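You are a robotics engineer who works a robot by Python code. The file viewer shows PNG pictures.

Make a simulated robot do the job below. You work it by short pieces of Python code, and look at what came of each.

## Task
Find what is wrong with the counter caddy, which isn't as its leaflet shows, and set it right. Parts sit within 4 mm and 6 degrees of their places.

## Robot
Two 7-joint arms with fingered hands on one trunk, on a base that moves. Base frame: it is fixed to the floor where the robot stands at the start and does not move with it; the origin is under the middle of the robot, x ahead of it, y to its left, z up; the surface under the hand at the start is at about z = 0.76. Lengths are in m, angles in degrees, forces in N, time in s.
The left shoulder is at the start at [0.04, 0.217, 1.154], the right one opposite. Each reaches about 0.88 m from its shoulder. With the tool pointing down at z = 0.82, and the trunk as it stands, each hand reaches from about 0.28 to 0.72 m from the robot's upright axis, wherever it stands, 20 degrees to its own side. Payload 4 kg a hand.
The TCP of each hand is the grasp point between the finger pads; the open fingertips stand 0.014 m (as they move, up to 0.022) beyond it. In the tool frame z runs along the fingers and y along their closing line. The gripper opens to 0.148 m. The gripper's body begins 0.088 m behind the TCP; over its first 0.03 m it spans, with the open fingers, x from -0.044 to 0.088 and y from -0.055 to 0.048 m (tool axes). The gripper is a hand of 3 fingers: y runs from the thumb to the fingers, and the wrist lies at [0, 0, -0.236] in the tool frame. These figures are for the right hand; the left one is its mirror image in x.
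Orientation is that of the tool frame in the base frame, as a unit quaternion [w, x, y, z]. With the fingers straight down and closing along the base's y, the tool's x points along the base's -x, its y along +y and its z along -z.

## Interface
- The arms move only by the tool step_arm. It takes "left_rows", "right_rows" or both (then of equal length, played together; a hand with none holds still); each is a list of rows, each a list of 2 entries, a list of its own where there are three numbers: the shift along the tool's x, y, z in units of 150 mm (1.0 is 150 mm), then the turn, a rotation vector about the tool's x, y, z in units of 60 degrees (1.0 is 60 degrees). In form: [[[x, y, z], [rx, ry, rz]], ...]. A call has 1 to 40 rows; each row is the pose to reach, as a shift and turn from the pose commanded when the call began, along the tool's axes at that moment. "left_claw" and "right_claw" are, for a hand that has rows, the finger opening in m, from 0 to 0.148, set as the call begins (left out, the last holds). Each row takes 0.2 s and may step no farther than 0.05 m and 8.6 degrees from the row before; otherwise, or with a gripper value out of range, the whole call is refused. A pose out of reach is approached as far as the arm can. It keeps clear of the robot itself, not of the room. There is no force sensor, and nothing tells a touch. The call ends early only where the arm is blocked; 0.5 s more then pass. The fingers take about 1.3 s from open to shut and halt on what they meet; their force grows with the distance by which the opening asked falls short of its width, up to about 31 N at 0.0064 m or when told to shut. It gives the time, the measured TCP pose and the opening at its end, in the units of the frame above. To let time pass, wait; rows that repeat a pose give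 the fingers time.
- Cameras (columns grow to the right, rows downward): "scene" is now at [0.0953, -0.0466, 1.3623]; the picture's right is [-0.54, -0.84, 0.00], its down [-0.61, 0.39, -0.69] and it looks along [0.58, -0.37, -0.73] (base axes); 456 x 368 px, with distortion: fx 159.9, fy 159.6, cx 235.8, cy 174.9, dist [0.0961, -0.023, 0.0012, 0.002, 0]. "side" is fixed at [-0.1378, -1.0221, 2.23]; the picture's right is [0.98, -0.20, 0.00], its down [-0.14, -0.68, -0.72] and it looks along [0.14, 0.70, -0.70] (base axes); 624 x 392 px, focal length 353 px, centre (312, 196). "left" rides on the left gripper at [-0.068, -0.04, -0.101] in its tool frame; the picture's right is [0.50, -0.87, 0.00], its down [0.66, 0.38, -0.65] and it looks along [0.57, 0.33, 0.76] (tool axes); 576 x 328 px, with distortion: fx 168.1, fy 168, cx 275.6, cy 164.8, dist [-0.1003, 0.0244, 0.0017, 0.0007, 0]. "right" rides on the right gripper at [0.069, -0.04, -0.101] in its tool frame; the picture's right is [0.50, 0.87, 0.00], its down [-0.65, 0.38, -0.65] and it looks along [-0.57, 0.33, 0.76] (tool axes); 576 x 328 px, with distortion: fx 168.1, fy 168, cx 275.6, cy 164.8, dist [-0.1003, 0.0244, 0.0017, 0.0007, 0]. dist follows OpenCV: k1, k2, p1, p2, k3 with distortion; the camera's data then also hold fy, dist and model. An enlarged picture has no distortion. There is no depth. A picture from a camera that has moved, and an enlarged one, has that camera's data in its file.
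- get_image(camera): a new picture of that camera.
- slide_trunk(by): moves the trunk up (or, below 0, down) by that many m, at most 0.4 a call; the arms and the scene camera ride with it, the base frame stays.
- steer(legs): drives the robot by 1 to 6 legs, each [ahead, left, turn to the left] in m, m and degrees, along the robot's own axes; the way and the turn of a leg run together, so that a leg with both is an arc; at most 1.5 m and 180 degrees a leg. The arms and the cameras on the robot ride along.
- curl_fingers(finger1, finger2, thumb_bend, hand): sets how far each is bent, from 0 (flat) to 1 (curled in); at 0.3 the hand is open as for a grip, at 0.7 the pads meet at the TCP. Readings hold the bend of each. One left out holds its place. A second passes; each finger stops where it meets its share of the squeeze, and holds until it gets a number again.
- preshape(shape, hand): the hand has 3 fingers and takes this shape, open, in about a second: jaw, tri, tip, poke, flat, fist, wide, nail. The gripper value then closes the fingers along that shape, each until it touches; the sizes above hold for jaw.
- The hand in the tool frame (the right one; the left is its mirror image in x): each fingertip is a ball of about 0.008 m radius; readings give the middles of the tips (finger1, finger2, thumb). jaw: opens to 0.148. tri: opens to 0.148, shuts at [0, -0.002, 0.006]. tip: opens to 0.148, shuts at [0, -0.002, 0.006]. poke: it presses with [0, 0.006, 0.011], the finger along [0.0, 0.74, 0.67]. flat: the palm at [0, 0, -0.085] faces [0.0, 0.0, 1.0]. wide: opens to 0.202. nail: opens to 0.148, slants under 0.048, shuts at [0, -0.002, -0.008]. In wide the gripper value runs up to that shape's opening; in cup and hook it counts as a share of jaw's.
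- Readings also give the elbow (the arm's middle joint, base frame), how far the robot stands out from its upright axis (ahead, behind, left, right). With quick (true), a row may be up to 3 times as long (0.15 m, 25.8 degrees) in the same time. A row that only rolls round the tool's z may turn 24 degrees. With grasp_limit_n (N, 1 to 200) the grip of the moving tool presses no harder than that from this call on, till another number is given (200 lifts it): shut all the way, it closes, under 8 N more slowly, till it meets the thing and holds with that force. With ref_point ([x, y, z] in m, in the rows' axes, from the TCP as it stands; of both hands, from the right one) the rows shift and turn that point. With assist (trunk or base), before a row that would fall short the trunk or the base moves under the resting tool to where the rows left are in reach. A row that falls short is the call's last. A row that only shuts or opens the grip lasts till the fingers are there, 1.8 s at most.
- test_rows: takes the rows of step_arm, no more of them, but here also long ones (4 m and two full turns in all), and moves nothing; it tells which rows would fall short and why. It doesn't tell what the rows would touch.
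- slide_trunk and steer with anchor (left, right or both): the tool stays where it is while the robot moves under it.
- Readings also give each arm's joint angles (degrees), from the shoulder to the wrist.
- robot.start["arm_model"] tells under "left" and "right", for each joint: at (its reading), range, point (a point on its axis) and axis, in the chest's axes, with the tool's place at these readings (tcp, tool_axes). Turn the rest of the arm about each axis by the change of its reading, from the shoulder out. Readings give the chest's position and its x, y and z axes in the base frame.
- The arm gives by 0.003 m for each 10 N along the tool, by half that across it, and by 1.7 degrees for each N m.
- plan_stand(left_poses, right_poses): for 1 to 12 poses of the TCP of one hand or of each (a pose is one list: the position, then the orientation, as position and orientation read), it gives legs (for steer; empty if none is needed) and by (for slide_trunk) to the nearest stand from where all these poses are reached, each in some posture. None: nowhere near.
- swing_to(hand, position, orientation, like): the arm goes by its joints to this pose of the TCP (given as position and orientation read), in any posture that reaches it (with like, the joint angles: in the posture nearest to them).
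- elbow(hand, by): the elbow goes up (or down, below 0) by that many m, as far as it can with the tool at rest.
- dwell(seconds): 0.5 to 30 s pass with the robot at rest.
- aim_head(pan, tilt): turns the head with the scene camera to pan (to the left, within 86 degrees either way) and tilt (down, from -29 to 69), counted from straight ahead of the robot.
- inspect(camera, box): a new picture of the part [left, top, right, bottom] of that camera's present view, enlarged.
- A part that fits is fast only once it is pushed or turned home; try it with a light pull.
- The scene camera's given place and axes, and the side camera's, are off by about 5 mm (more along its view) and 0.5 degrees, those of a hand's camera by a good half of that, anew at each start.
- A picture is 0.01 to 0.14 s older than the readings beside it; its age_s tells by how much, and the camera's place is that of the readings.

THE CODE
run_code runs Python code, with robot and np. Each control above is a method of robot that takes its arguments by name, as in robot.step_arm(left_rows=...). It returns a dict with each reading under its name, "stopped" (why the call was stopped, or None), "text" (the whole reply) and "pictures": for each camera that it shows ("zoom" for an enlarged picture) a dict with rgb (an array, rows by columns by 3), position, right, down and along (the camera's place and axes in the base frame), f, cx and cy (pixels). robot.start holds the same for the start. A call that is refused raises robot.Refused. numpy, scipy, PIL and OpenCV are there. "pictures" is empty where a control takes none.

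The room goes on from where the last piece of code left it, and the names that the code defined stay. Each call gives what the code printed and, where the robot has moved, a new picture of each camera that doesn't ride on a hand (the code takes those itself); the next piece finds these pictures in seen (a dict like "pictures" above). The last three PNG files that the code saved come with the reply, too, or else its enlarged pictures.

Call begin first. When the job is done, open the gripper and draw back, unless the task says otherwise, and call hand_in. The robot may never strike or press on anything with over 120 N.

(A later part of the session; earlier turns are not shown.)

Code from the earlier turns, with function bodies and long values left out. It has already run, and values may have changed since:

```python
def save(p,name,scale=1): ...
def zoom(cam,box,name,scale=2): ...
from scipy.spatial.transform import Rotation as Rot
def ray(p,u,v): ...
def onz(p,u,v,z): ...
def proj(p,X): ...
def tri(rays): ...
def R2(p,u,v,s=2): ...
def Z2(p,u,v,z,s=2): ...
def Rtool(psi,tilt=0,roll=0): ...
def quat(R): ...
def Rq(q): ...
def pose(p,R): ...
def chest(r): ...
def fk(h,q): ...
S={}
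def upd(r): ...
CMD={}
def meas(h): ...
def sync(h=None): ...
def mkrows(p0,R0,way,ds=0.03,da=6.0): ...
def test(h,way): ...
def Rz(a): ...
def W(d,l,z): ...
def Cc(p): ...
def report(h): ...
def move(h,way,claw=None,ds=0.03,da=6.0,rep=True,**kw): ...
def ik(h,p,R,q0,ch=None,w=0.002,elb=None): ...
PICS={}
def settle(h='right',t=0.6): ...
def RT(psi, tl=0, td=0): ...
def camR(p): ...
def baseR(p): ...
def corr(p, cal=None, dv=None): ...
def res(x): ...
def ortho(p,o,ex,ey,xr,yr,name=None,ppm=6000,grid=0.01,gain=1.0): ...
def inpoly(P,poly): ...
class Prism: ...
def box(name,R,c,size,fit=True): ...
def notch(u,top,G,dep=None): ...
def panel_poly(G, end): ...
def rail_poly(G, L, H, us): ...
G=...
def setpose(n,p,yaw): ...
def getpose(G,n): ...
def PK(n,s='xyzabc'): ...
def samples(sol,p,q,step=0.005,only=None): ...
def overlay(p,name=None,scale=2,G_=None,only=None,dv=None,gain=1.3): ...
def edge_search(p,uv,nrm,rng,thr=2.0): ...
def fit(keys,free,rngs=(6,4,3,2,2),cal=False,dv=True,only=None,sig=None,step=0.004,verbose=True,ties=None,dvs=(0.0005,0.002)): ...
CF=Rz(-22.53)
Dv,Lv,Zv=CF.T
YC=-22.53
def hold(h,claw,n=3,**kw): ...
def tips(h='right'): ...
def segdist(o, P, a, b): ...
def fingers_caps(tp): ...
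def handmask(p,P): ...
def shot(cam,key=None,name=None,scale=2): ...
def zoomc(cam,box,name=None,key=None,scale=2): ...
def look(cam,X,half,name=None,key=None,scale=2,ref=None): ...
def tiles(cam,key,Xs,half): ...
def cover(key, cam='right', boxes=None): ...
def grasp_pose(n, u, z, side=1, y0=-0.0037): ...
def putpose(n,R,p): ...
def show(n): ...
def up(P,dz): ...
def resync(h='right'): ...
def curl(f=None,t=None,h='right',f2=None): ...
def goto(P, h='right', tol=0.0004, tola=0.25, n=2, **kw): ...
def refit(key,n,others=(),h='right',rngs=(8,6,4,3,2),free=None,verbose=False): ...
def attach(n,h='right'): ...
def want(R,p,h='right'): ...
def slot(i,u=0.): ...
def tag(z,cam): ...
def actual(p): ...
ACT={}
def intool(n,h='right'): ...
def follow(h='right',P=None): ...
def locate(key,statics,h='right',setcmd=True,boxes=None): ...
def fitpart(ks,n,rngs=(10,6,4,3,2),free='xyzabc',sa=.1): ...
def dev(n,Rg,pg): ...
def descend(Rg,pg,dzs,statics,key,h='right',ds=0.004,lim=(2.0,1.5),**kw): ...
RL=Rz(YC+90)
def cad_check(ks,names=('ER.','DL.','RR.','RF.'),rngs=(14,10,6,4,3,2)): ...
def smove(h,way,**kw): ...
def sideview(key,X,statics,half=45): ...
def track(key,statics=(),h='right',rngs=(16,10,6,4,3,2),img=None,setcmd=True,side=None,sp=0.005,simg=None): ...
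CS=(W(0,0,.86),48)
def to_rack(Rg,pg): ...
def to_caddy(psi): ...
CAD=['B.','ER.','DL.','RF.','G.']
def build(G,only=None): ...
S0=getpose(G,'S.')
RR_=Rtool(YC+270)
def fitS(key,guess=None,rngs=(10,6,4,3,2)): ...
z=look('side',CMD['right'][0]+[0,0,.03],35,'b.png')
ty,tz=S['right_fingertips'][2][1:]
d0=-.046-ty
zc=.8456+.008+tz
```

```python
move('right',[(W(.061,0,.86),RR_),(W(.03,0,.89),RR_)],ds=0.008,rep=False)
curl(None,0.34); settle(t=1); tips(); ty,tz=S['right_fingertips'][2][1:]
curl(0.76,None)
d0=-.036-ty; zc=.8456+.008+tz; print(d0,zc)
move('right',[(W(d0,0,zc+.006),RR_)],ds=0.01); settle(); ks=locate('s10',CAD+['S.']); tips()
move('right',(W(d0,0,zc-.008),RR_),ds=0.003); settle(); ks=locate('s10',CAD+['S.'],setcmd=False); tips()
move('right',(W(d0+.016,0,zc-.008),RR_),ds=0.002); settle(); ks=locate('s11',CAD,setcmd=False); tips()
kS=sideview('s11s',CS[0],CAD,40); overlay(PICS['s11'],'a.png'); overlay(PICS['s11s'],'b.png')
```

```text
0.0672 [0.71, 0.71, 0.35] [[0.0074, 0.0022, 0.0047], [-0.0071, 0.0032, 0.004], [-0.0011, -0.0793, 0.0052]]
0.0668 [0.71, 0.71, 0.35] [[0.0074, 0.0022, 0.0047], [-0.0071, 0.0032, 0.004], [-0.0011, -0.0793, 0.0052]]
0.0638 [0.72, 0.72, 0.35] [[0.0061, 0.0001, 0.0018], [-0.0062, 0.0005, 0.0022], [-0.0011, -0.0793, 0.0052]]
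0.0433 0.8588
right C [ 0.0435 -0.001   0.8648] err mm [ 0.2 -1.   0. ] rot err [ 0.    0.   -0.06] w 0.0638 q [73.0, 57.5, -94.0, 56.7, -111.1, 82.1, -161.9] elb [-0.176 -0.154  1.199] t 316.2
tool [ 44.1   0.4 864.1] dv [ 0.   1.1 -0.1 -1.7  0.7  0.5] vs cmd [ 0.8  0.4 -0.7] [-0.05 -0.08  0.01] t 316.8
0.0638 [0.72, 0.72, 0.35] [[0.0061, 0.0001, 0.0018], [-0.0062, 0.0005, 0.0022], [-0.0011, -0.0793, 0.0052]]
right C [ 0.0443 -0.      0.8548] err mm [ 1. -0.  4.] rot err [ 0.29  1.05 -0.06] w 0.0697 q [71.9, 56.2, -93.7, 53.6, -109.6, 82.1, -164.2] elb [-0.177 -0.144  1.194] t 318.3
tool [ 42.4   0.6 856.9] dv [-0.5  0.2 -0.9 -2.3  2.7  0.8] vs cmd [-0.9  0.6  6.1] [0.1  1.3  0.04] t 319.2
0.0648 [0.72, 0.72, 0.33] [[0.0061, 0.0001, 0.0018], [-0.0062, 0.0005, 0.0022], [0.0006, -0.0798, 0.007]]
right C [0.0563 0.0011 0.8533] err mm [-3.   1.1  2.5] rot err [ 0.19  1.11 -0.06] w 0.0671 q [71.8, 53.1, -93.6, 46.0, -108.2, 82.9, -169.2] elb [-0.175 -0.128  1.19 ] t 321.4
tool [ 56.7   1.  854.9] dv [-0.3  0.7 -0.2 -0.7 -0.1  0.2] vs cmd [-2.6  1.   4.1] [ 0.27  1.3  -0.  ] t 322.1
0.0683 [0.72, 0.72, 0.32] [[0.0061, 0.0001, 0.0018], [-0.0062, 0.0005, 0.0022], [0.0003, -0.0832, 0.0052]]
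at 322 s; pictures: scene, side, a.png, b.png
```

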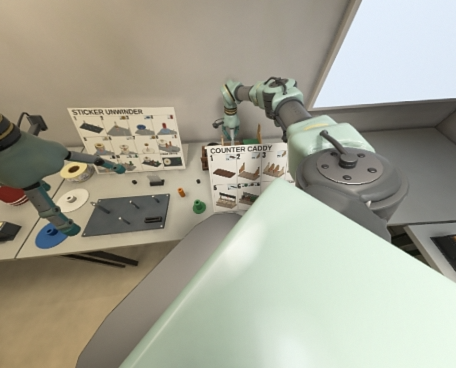

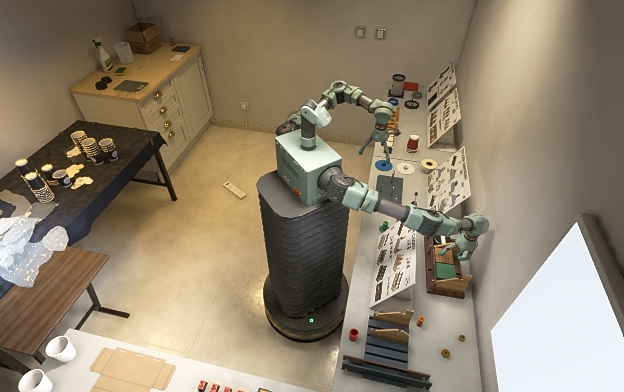

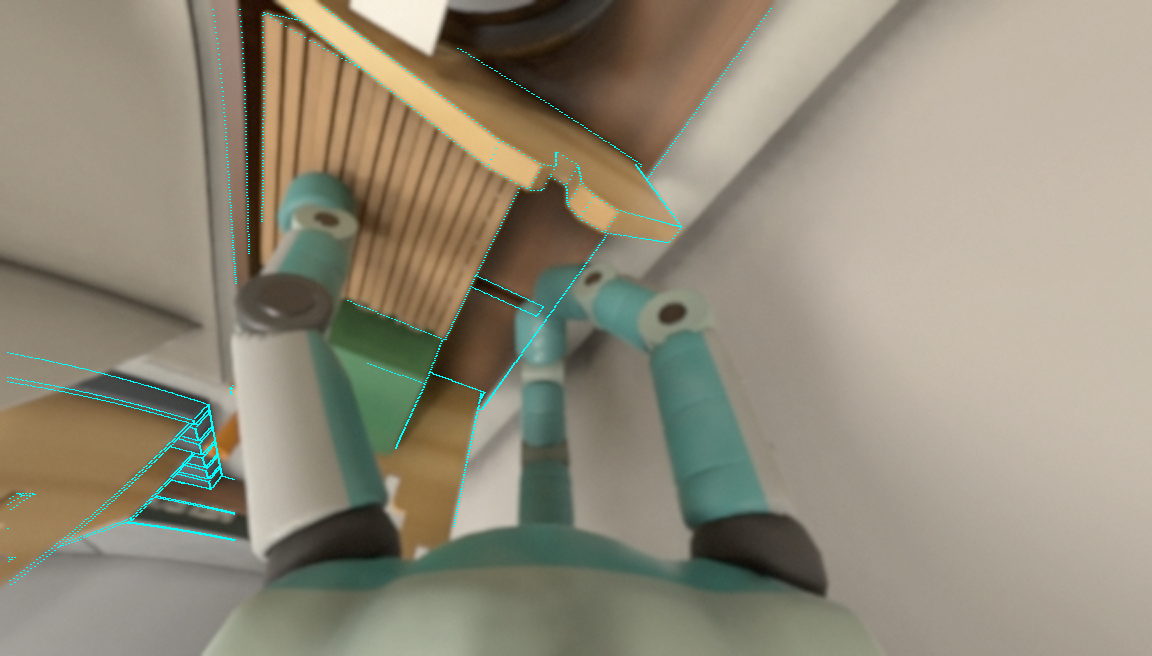

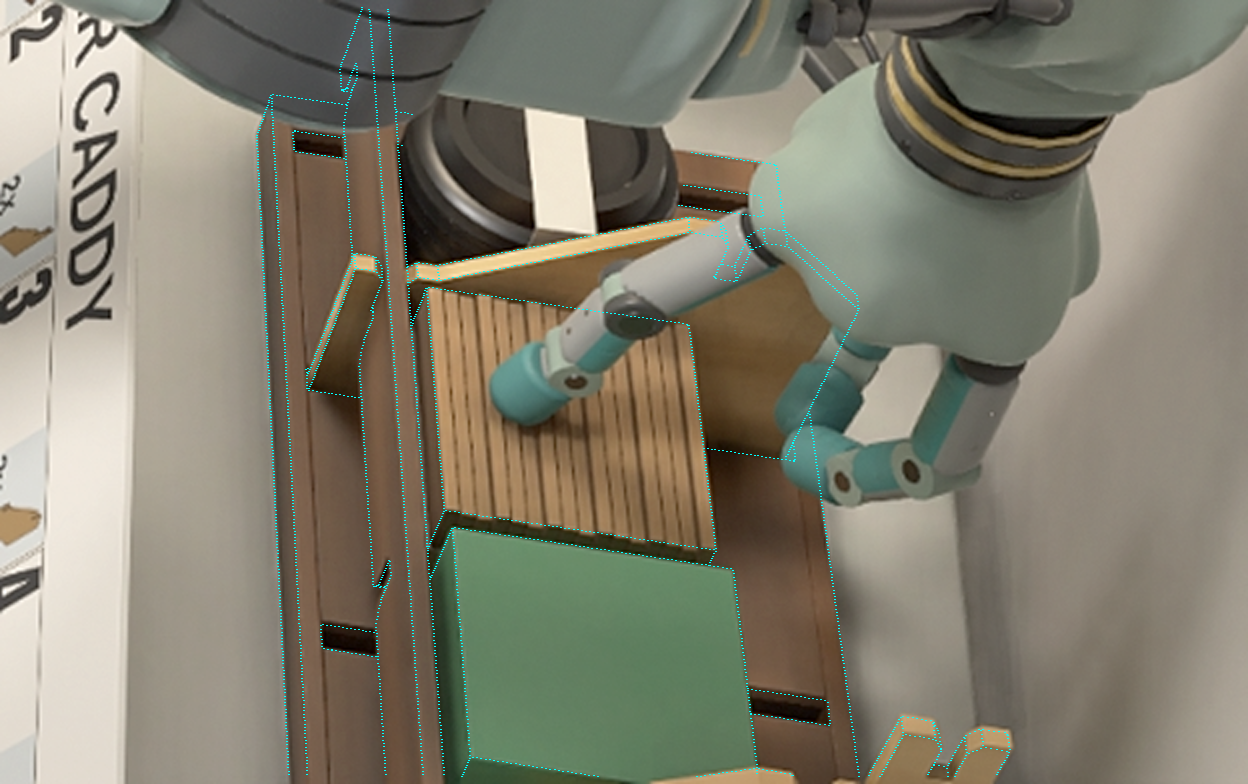

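```python
move('right',[(W(.057,0,.87),RR_),(W(.02,0,.96),RR_)],ds=0.01,rep=False)
hold('right',0.03,n=3); tips()
R68=Rtool(YC+90)
smove('right',[(W(-.02,0.04,.98),Rtool(160)),(W(-.05,.13,.97),R68)],ds=0.02,da=6); settle()
ks=locate('f1',CAD+['S.']); kS=sideview('f1s',CS[0],CAD,48); fitpart(ks+[kS],'RF.',rngs=(4,3,2)); overlay(PICS['f1'],'a.png')
z=look('right',W(-.03,.14,.85),60,None,'f1z'); z['dv']=PICS['f1']['dv']
ortho(z,W(0,0,.862),-Lv,Dv,(-.18,-.04),(-.08,.04),'b.png',ppm=6000,gain=1.5)
```

```text
0.0308 [0.63, 0.63, 0.61] [[0.0187, 0.0123, 0.0055], [-0.0198, 0.0111, 0.0048], [-0.0003, -0.0229, 0.0052]]
NOT MOVED: right hand would fall short: row 19 (row 19: joint 7 at its end (1 is at the shoulder); short by 0.004 m and 138.0 degrees; another posture of the arm reaches the last pose; with assist the robot looks for a place from which the rows are in reach)
right fingertips at the last pose, as now bent (base frame): [[0.689, -0.037, 0.964], [0.703, -0.002, 0.964], [0.727, -0.032, 0.965]]
Traceback (most recent call last):
  File "code69", line 5, in <module>
    smove('right',[(W(-.02,0.04,.98),Rtool(160)),(W(-.05,.13,.97),R68)],ds=0.02,da=6); settle()
    ~~~~~^^^^^^^^^^^^^^^^^^^^^^^^^^^^^^^^^^^^^^^^^^^^^^^^^^^^^^^^^^^^^^^^^^^^^^^^^^^^
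  File "code51", line 7, in smove
    if not t.startswith('every row'): print('NOT MOVED:',t); raise RuntimeError('reach')
                                                             ^^^^^^^^^^^^^^^^^^^^^^^^^^^
RuntimeError: reach
at 327 s; pictures: scene, side
```

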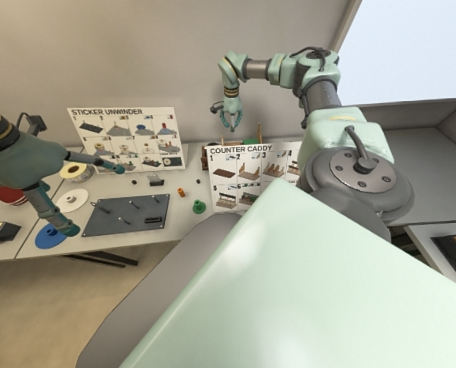

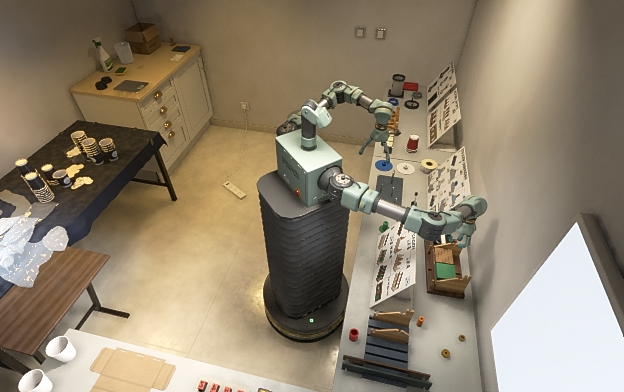

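```python
smove('right',[(W(-.02,0.04,.98),Rtool(160))],ds=0.02,da=6)
smove('right',[(W(-.05,.13,.97),R68)],ds=0.02,da=6); settle()
ks=locate('f1',CAD+['S.']); kS=sideview('f1s',CS[0],CAD,48); fitpart(ks+[kS],'RF.',rngs=(4,3,2)); overlay(PICS['f1'],'a.png')
z=look('right',W(-.03,.14,.85),60,None,'f1z'); z['dv']=PICS['f1']['dv']
ortho(z,W(0,0,.862),-Lv,Dv,(-.18,-.04),(-.08,.04),'b.png',ppm=6000,gain=1.5)
```

```text
right C [-0.0203  0.0399  0.98  ] err mm [-0.3 -0.1  0. ] rot err [-0.02  0.11 -0.15] w 0.0313 q [81.9, 64.9, -86.7, 84.5, -125.5, 103.4, -62.5] elb [-0.182 -0.195  1.244] t 330.4
right C [-0.0505  0.1297  0.9706] err mm [-0.5 -0.3  0.6] rot err [-0.25  0.03 -0.15] w 0.0313 q [75.7, 53.8, -76.8, 84.4, -134.6, 110.6, 36.4] elb [-0.17  -0.125  1.207] t 334.1
tool [-51.4 130.  969.5] dv [ 0.1  0.6 -0.4 -1.1  0.4 -0.2] vs cmd [-1.4 -0.  -0.5] [-0.4   0.01 -0.02] t 334.7
RF. [-62.1  -1.4 844.6] roll,pitch,yaw [ 0.33  0.13 90.01]
at 335 s; pictures: scene, side, a.png, b.png
```

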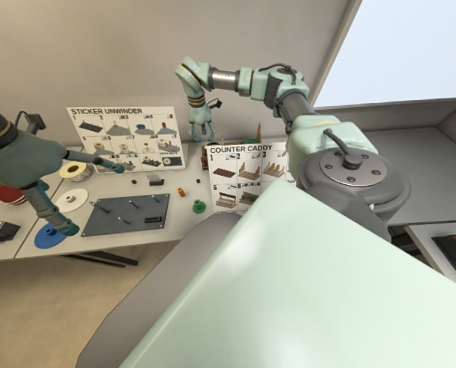

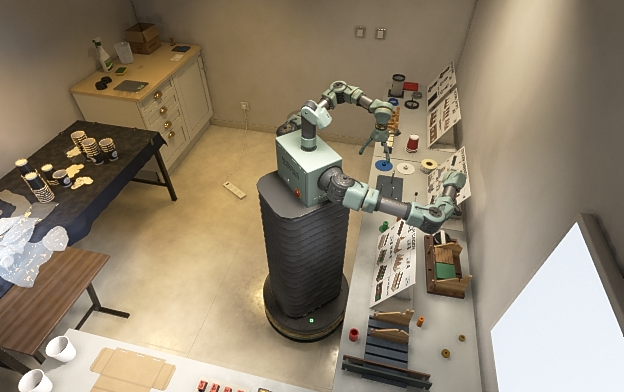

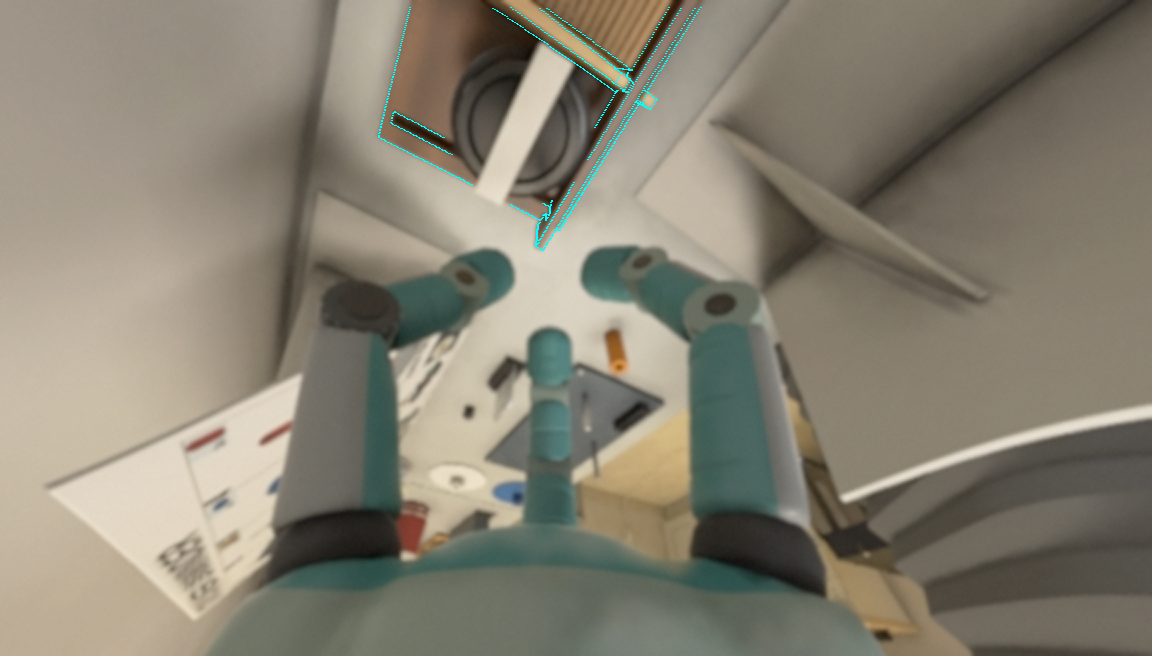

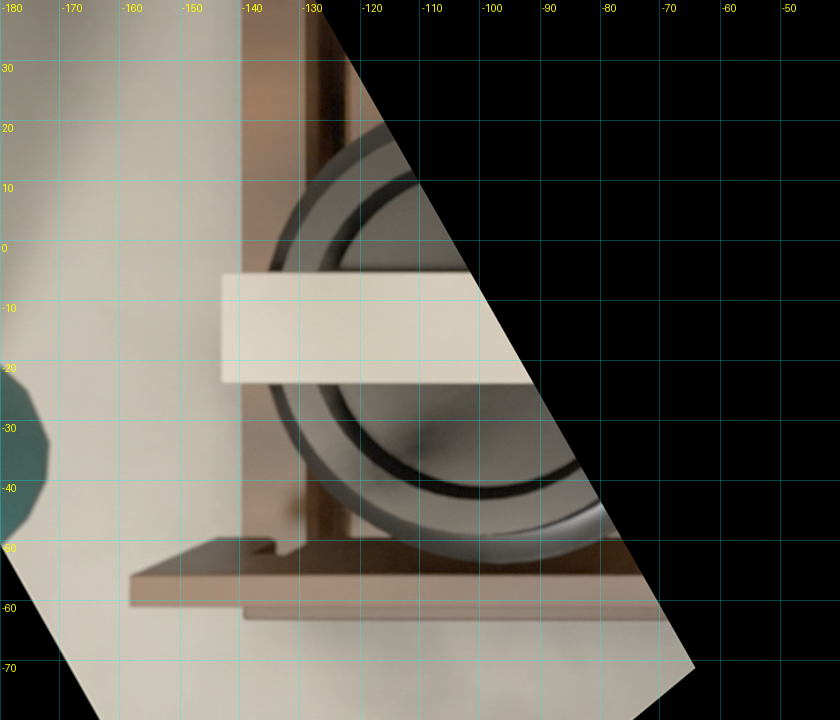

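```python
upd(robot.elbow(hand='right',by=0.06)); settle(); sync('right'); report('right')
putpose('RF.',RL,W(-.0619,-.0014,.8448))
gf=grasp_pose('RF.',.1545,-.011,side=1,y0=-0.0035); print(Cc(gf[0]),CF.T@gf[1])
smove('right',up(gf,.045),claw=0.022,ds=0.015); settle(); ks=locate('f2',CAD+['S.'])
smove('right',gf,ds=0.008); settle(); ks=locate('f3',CAD+['S.']); tips()
overlay(PICS['f3'],'a.png'); kS=sideview('f3s',W(-.04,.1,.85),CAD,35); overlay(PICS[kS],'b.png')
```

```text
right C [-0.0505  0.1299  0.9706] err mm [0. 0. 0.] rot err [0. 0. 0.] w 0.0313 q [90.4, 53.6, -103.0, 84.0, -116.3, 92.5, 45.3] elb [-0.165 -0.123  1.267] t 336.9
[-0.0654  0.1531  0.8398] [[-0. -1.  0.]
 [-1.  0.  0.]
 [ 0.  0. -1.]]
right C [-0.0646  0.1531  0.8848] err mm [ 0.8 -0.   0. ] rot err [ 0.22  0.13 -0.06] w 0.0223 q [79.5, 48.5, -101.2, 79.4, -117.4, 82.6, 51.1] elb [-0.167 -0.093  1.218] t 338.7
tool [-65.  153.1 883.2] dv [-0.1  0.1 -0.1 -0.2  0.8 -0.5] vs cmd [ 0.4  0.  -1.6] [ 0.15  0.14 -0.06] t 339.3
right C [-0.0652  0.1535  0.8416] err mm [0.2 0.4 1.8] rot err [-0.03 -0.25 -0.06] w 0.0223 q [74.4, 46.3, -100.6, 75.2, -117.8, 77.8, 51.7] elb [-0.171 -0.08   1.197] t 341.0
tool [-65.6 153.9 841.1] dv [-0.5  0.6  0.   0.4  0.7 -0.6] vs cmd [-0.2  0.8  1.3] [ 0.05 -0.21 -0.03] t 341.6
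0.0223 [0.64, 0.64, 0.64] [[0.0162, 0.0104, 0.0055], [-0.0164, 0.0093, 0.0062], [-0.0002, -0.0195, 0.0056]]
at 342 s; pictures: scene, side, a.png, b.png
```

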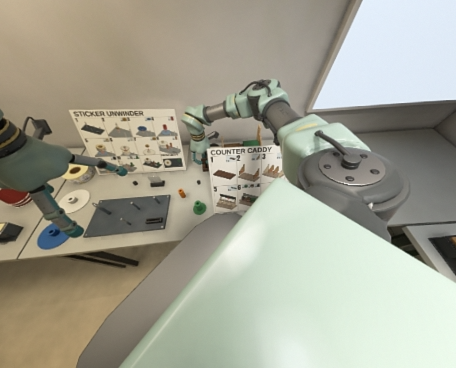

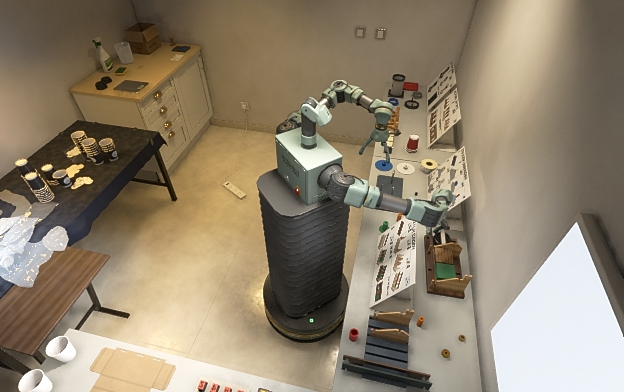

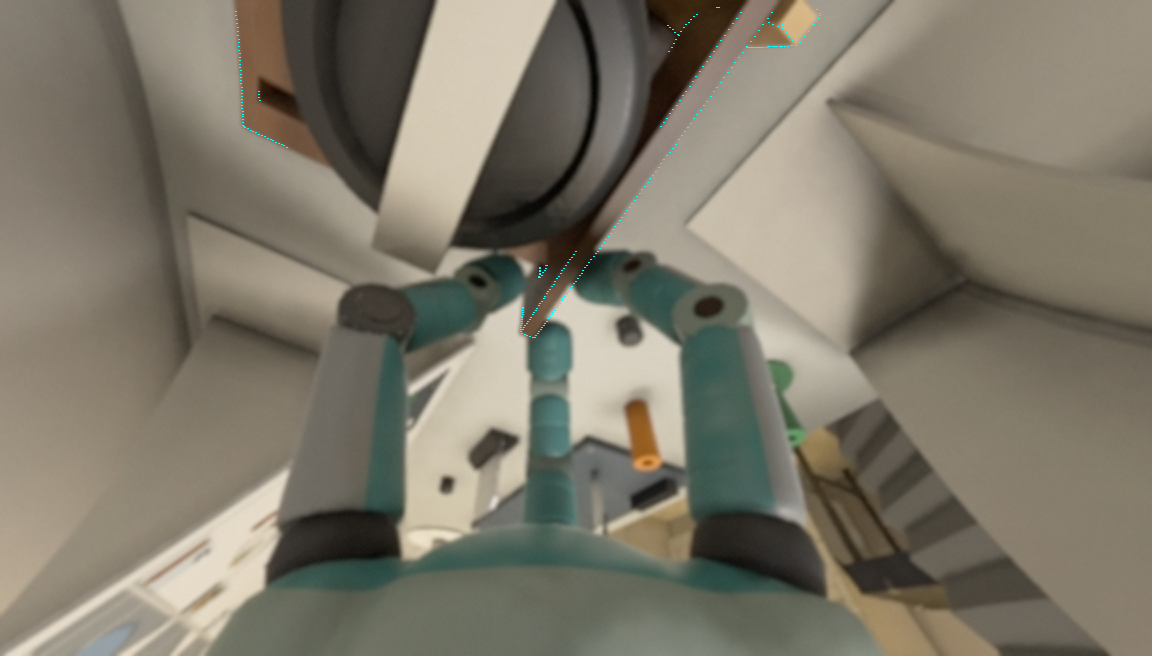

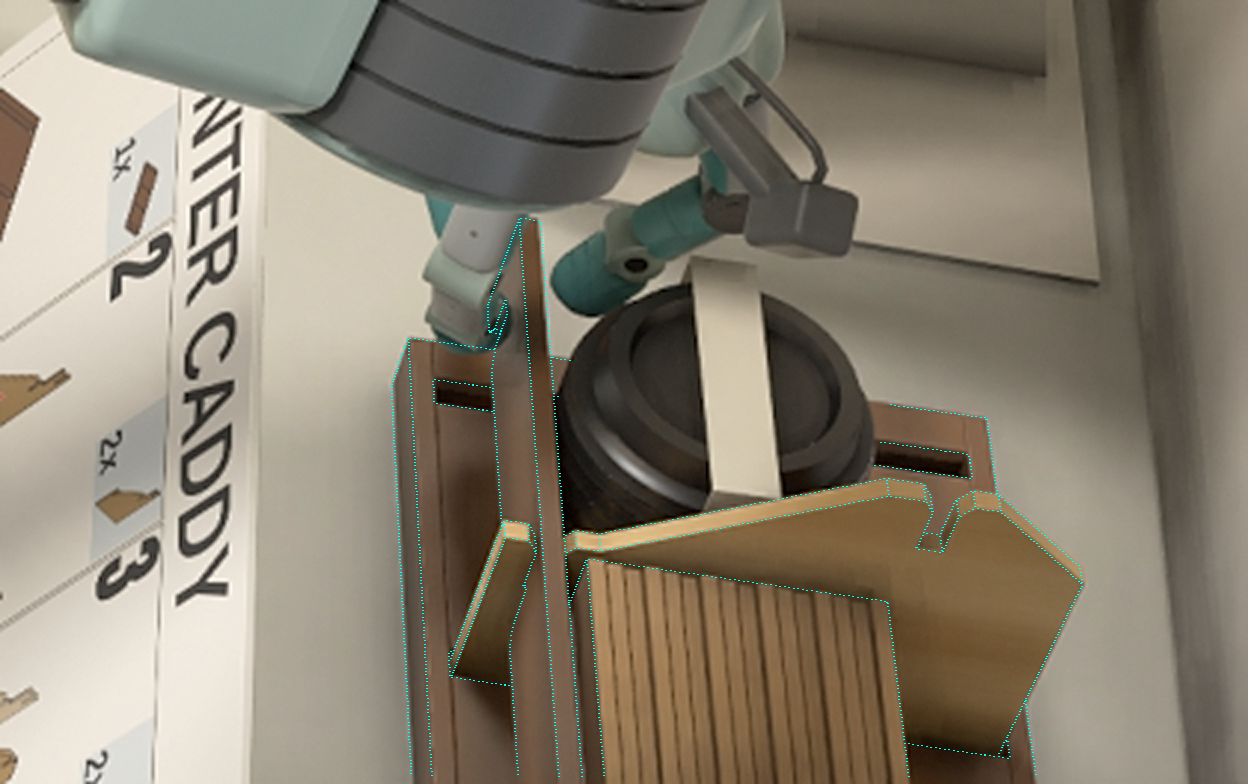

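```python
move('right',gf,rep=False); hold('right',0.0,n=5,grasp_limit_n=24); tips()
CAD=['B.','ER.','DL.','G.','S.']
ks=locate('f4',CAD); attach('RF.')
FS=(W(-.05,0,.85),48)
def ends(n='RF.'):
    R,p=getpose(G,n); print('   ends z',[round((p+R@[x,0,0])[2]*1000,1) for x in(-.15,.15)],'d',[round(Cc(p+R@[x,0,0])[0]*1000,1) for x in(-.15,.15)])
def trk(key,guess=None,**kw):
    if guess is not None:
        putpose('RF.',*guess); ACT['right']=meas('right'); attach('RF.')
    ks=track(key,CAD,side=FS,sp=.003,setcmd=False,**kw); ends(); print('  ',S['right_fingertips']); return ks
trk('f4')
def turn(P,axis,deg,about=0.005):
    c=P[0]+P[1]@[0,0,about]; Rr=Rot.from_rotvec(np.array(axis)*np.radians(deg)).as_matrix(); return (c+Rr@(P[0]-c),Rr@P[1])
g0=getpose(G,'RF.')
move('right',up(turn(CMD['right'],Dv,-4),.002),ds=0.002,da=1); settle(); trk('f5',g0)
g0=getpose(G,'RF.')
move('right',up(turn(CMD['right'],Dv,-4),.002),ds=0.002,da=1); settle(); trk('f6',g0,img='a.png',simg='b.png')
```

```text
0.0088 [0.72, 0.72, 0.68] [[0.0033, 0.0047, 0.0016], [-0.0036, 0.0044, 0.0026], [-0.0002, -0.0109, 0.005]]
tool [-65.3 153.1 839.5] dv [-0.6  0.6 -0.1  0.6  1.  -0.6] vs cmd [ 0.1  0.  -0.3] [ 0.03 -0.21 -0.05] t 343.6
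tool [-65.3 153.1 839.5] dv [-0.6  0.6 -0.1  0.5  1.  -0.6] vs cmd [ 0.  0. -0.] [-0.  0. -0.] t 343.6
RF. [-62.   -0.9 845.6] roll,pitch,yaw [ 2.03  0.02 89.93]
   in hand: turn [-2.03  0.01  0.07] shift [-0.5  0.1 -0.8] now [154.1  -3.5  -6.2]
   ends z [np.float64(845.6), np.float64(845.6)] d [np.float64(-62.2), np.float64(-61.9)]
   [[0.0033, 0.0047, 0.0016], [-0.0036, 0.0044, 0.0026], [-0.0002, -0.0109, 0.005]]
right C [-0.0646  0.1539  0.8413] err mm [ 0.7  0.4 -0.2] rot err [0.31 0.31 0.14] w 0.0089 q [75.7, 43.7, -102.6, 72.3, -118.1, 81.6, 50.2] elb [-0.171 -0.066  1.197] t 345.0
tool [-65.7 153.6 841.6] dv [-0.4 -0.  -0.2 -0.5  0.6 -1.3] vs cmd [-0.3  0.1  0.1] [0.2  0.31 0.05] t 345.6
RF. [-61.9  -0.2 846.1] roll,pitch,yaw [ 2.13 -0.65 90.11]
   in hand: turn [-0.09 -0.78 -0.28] shift [-1.2 -1.  -0.1] now [153.7  -3.7   5.5]
   ends z [np.float64(844.4), np.float64(847.8)] d [np.float64(-61.6), np.float64(-62.2)]
   [[0.0033, 0.0047, 0.0016], [-0.0036, 0.0044, 0.0026], [-0.0002, -0.0109, 0.005]]
right C [-0.0654  0.1542  0.8433] err mm [-0.1  0.4 -0.1] rot err [0.17 0.33 0.15] w 0.0089 q [77.0, 41.0, -104.9, 69.7, -118.9, 85.4, 49.1] elb [-0.171 -0.046  1.2  ] t 346.9
tool [-64.9 153.2 843.2] dv [-0.2 -0.3  0.3 -1.2 -0.2 -2. ] vs cmd [ 0.5 -0.6 -0.2] [-0.04  0.25 -0.02] t 347.5
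RF. [-61.7  -1.  846.9] roll,pitch,yaw [ 1.96 -0.95 89.91]
   in hand: turn [ 0.12 -0.35  0.06] shift [-0.3 -0.4 -0.9] now [153.3  -3.3  17.8]
   ends z [np.float64(844.4), np.float64(849.4)] d [np.float64(-61.9), np.float64(-61.4)]
   [[0.0033, 0.0047, 0.0016], [-0.0036, 0.0044, 0.0026], [-0.0002, -0.0109, 0.005]]
at 347 s; pictures: scene, side, a.png, b.png
```

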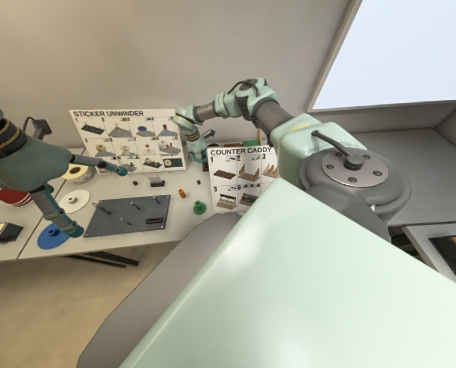

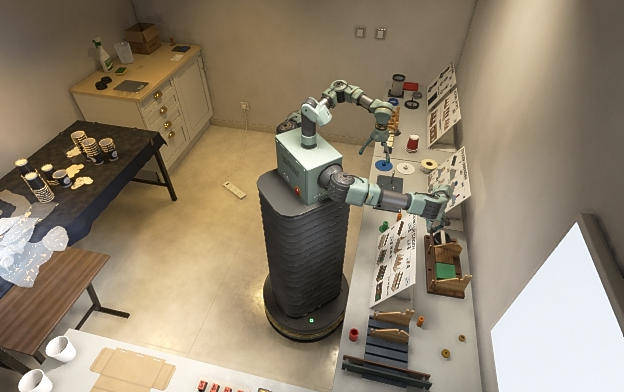

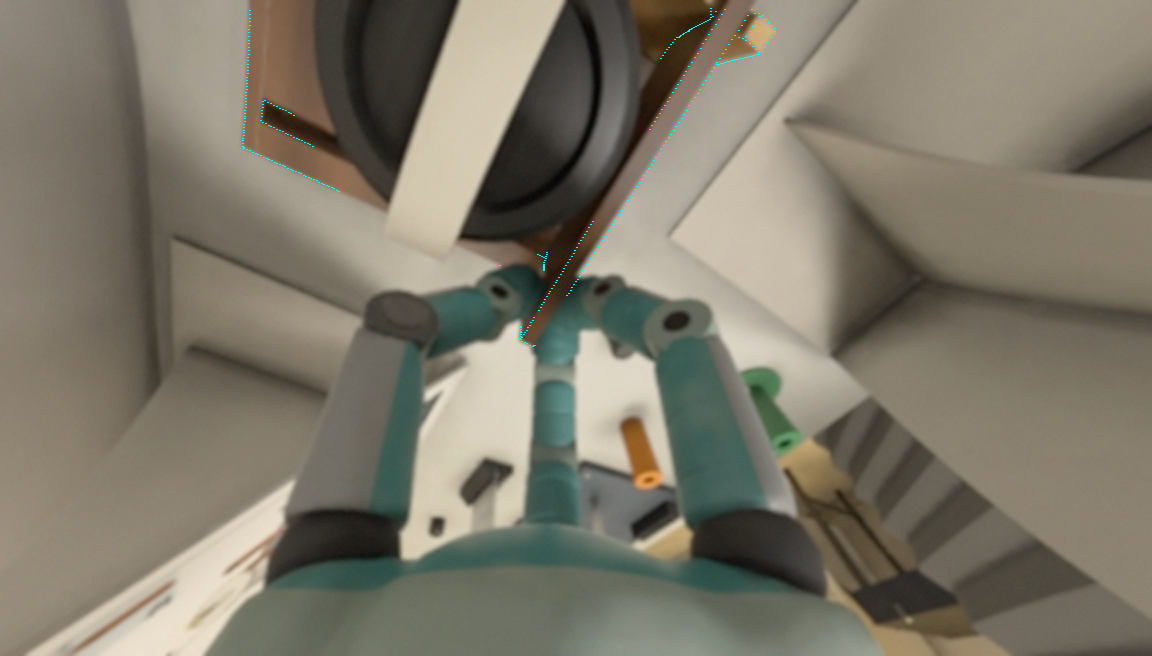

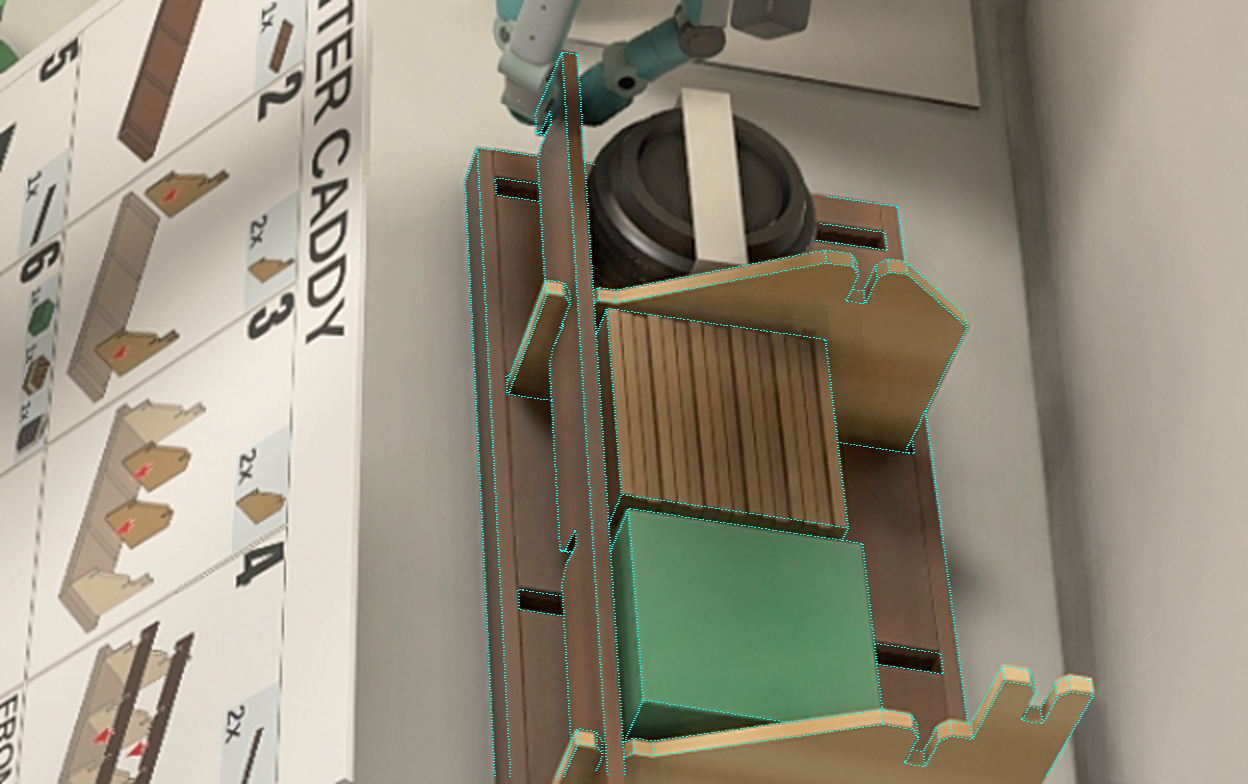

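```python
for i in range(2):
    g0=getpose(G,'RF.')
    smove('right',turn(CMD['right'],Dv,-5),ds=0.002,da=1); settle(); trk('f7',g0,img='a.png',simg='b.png')
    if getpose(G,'RF.')[0][2,0]<-0.005: break
```

```text
right C [-0.0658  0.1547  0.8419] err mm [-0.5  0.4 -1.4] rot err [0.51 0.4  0.12] w 0.0089 q [78.0, 37.3, -107.6, 65.7, -119.1, 89.6, 47.0] elb [-0.176 -0.025  1.2  ] t 348.8
tool [-65.6 154.2 843.1] dv [-0.2 -0.1  0.6 -0.9 -0.6 -1. ] vs cmd [-0.3 -0.1 -0.2] [0.42 0.35 0.05] t 349.4
RF. [-61.9  -0.1 849.3] roll,pitch,yaw [ 1.94 -0.05 90.12]
   in hand: turn [ 0.04  0.81 -0.27] shift [-1.1  0.2 -1.4] now [152.   -3.6  27.4]
   ends z [np.float64(849.2), np.float64(849.5)] d [np.float64(-61.6), np.float64(-62.2)]
   [[0.0033, 0.0047, 0.0016], [-0.0036, 0.0044, 0.0026], [-0.0002, -0.0109, 0.005]]
right C [-0.0656  0.1548  0.8418] err mm [-0.3  0.1 -1.4] rot err [ 0.26  0.38 -0.29] w 0.0089 q [78.5, 33.1, -110.5, 60.5, -119.4, 94.0, 44.6] elb [-0.182  0.003  1.201] t 350.9
tool [-65.3 154.3 842.1] dv [-0.  -0.2  0.2 -0.5 -0.4 -0.2] vs cmd [ 0.1 -0.4 -1.1] [ 0.17  0.31 -0.15] t 351.5
RF. [-61.6   0.2 852.3] roll,pitch,yaw [ 1.8   1.65 90.1 ]
   in hand: turn [0.14 1.68 0.04] shift [-0.   0.2 -2.4] now [149.8  -4.   37.4]
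   ends z [np.float64(856.6), np.float64(847.9)] d [np.float64(-61.4), np.float64(-61.9)]
   [[0.0033, 0.0047, 0.0016], [-0.0036, 0.0044, 0.0026], [-0.0002, -0.0109, 0.005]]
at 351 s; pictures: scene, side, a.png, b.png
```

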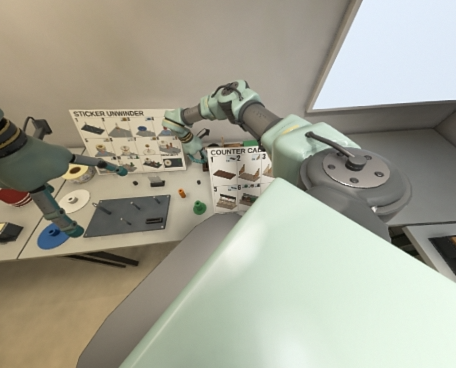

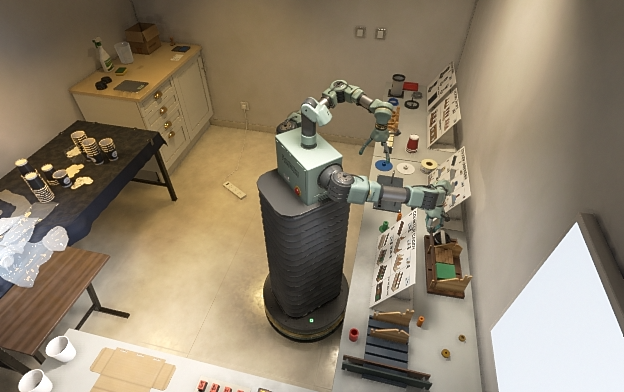

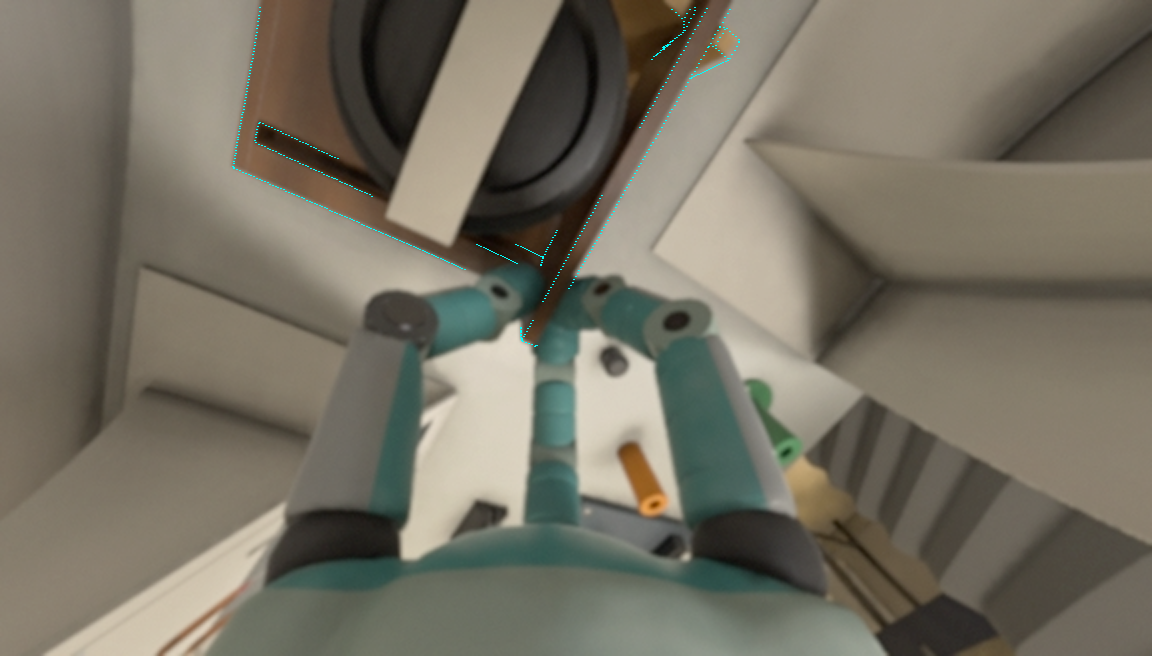

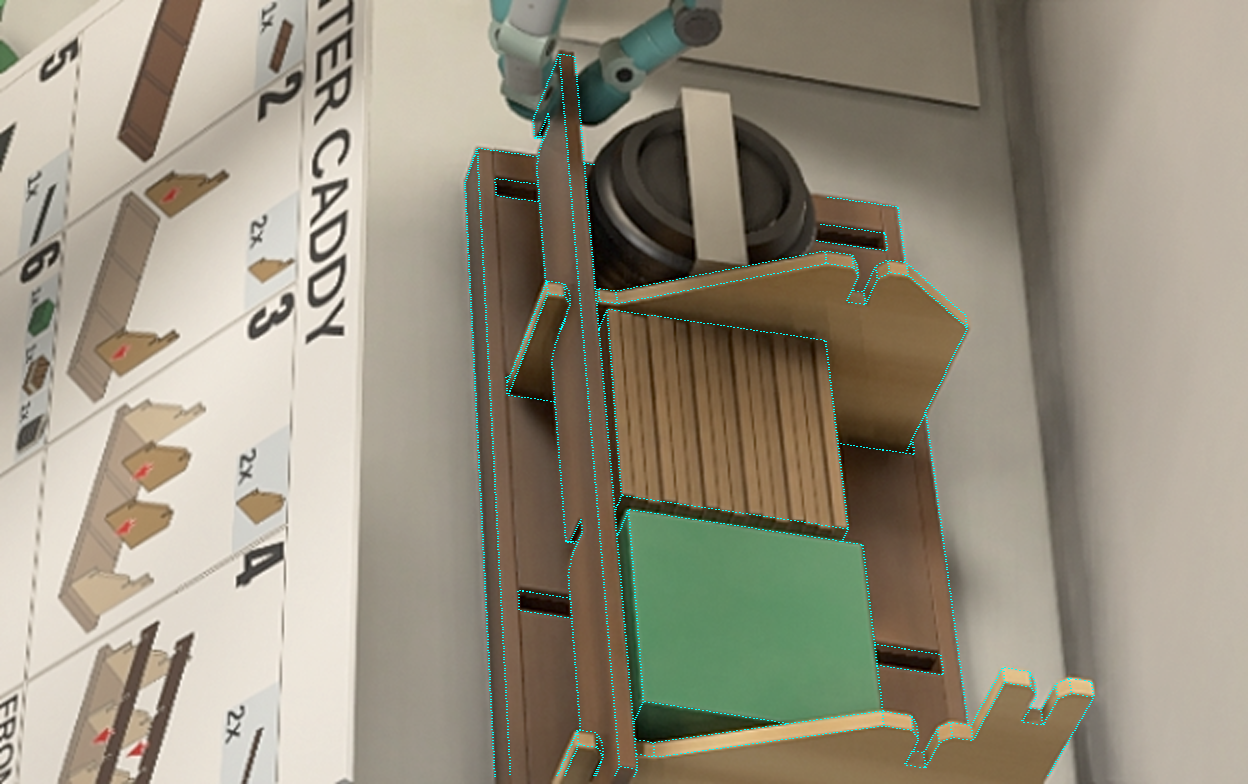

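```python
settle(t=6); trk('f8')
for i in range(2):
    smove('right',up(CMD['right'],.008),ds=0.003); settle(); ks=trk('f8',img='a.png',simg='b.png',rngs=(24,16,10,6,4,3,2)); cad_check(ks,('ER.','DL.'),rngs=(6,4,3,2))
```

```text
tool [-65.2 154.3 842. ] dv [ 0.  -0.2  0.2 -0.4 -0.4 -0.1] vs cmd [ 0.1 -0.4 -1.2] [ 0.17  0.31 -0.14] t 357.5
RF. [-60.4   1.5 855.8] roll,pitch,yaw [ 2.05  3.7  90.75]
   in hand: turn [-0.02  2.05 -0.68] shift [-0.1 -1.2 -3.8] now [149.7  -5.2  33.6]
   ends z [np.float64(865.5), np.float64(846.1)] d [np.float64(-58.4), np.float64(-62.3)]
   [[0.0033, 0.0047, 0.0016], [-0.0036, 0.0044, 0.0026], [-0.0002, -0.0109, 0.005]]
right C [-0.0652  0.1544  0.8512] err mm [ 0.2 -0.3 -0. ] rot err [ 0.19  0.31 -0.12] w 0.0089 q [79.5, 33.6, -110.8, 61.6, -119.4, 94.8, 44.5] elb [-0.178  0.001  1.203] t 358.4
tool [-65.1 154.  851.1] dv [-0.1 -0.3 -0.1 -0.7 -0.1 -0.6] vs cmd [ 0.3 -0.7 -0.2] [ 0.12  0.39 -0.1 ] t 359.0
RF. [-61.    0.4 861.1] roll,pitch,yaw [ 1.96  1.99 90.37]
   in hand: turn [ 0.01 -1.76  0.44] shift [-0.4  0.9  4. ] now [149.3  -4.3  37.5]
   ends z [np.float64(866.3), np.float64(855.8)] d [np.float64(-60.1), np.float64(-62.0)]
   [[0.0033, 0.0047, 0.0016], [-0.0036, 0.0044, 0.0026], [-0.0002, -0.0109, 0.005]]
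ER. [  -1.6 -152.8  848.3] roll,pitch,yaw [-0.73  0.63 -0.14]
DL. [ -0.3  49.3 845.2] roll,pitch,yaw [-0.19 -0.07 -0.1 ]
right C [-0.0649  0.1562  0.8591] err mm [ 0.4  1.5 -0.1] rot err [ 0.16  0.47 -0.14] w 0.0088 q [80.4, 33.9, -111.0, 62.4, -119.4, 95.7, 44.4] elb [-0.176 -0.003  1.211] t 359.9
tool [-65.  154.3 859.1] dv [-0.2 -0.9  0.3 -1.1  0.4  0.9] vs cmd [ 0.3 -0.4 -0.1] [ 0.02  0.34 -0.19] t 360.5
RF. [-63.    1.7 870.3] roll,pitch,yaw [ 1.75  2.74 89.72]
   in hand: turn [-0.01  0.64  0.58] shift [-0.7  1.8 -1.1] now [148.6  -2.5  36.4]
   ends z [np.float64(877.5), np.float64(863.1)] d [np.float64(-63.8), np.float64(-62.3)]
   [[0.0033, 0.0047, 0.0016], [-0.0036, 0.0044, 0.0026], [-0.0002, -0.0109, 0.005]]
ER. [  -2.3 -154.2  850.5] roll,pitch,yaw [-0.61  0.48 -0.13]
DL. [ -0.6  49.3 845.4] roll,pitch,yaw [-0.03 -0.14 -0.37]
at 360 s; pictures: scene, side, a.png, b.png
```

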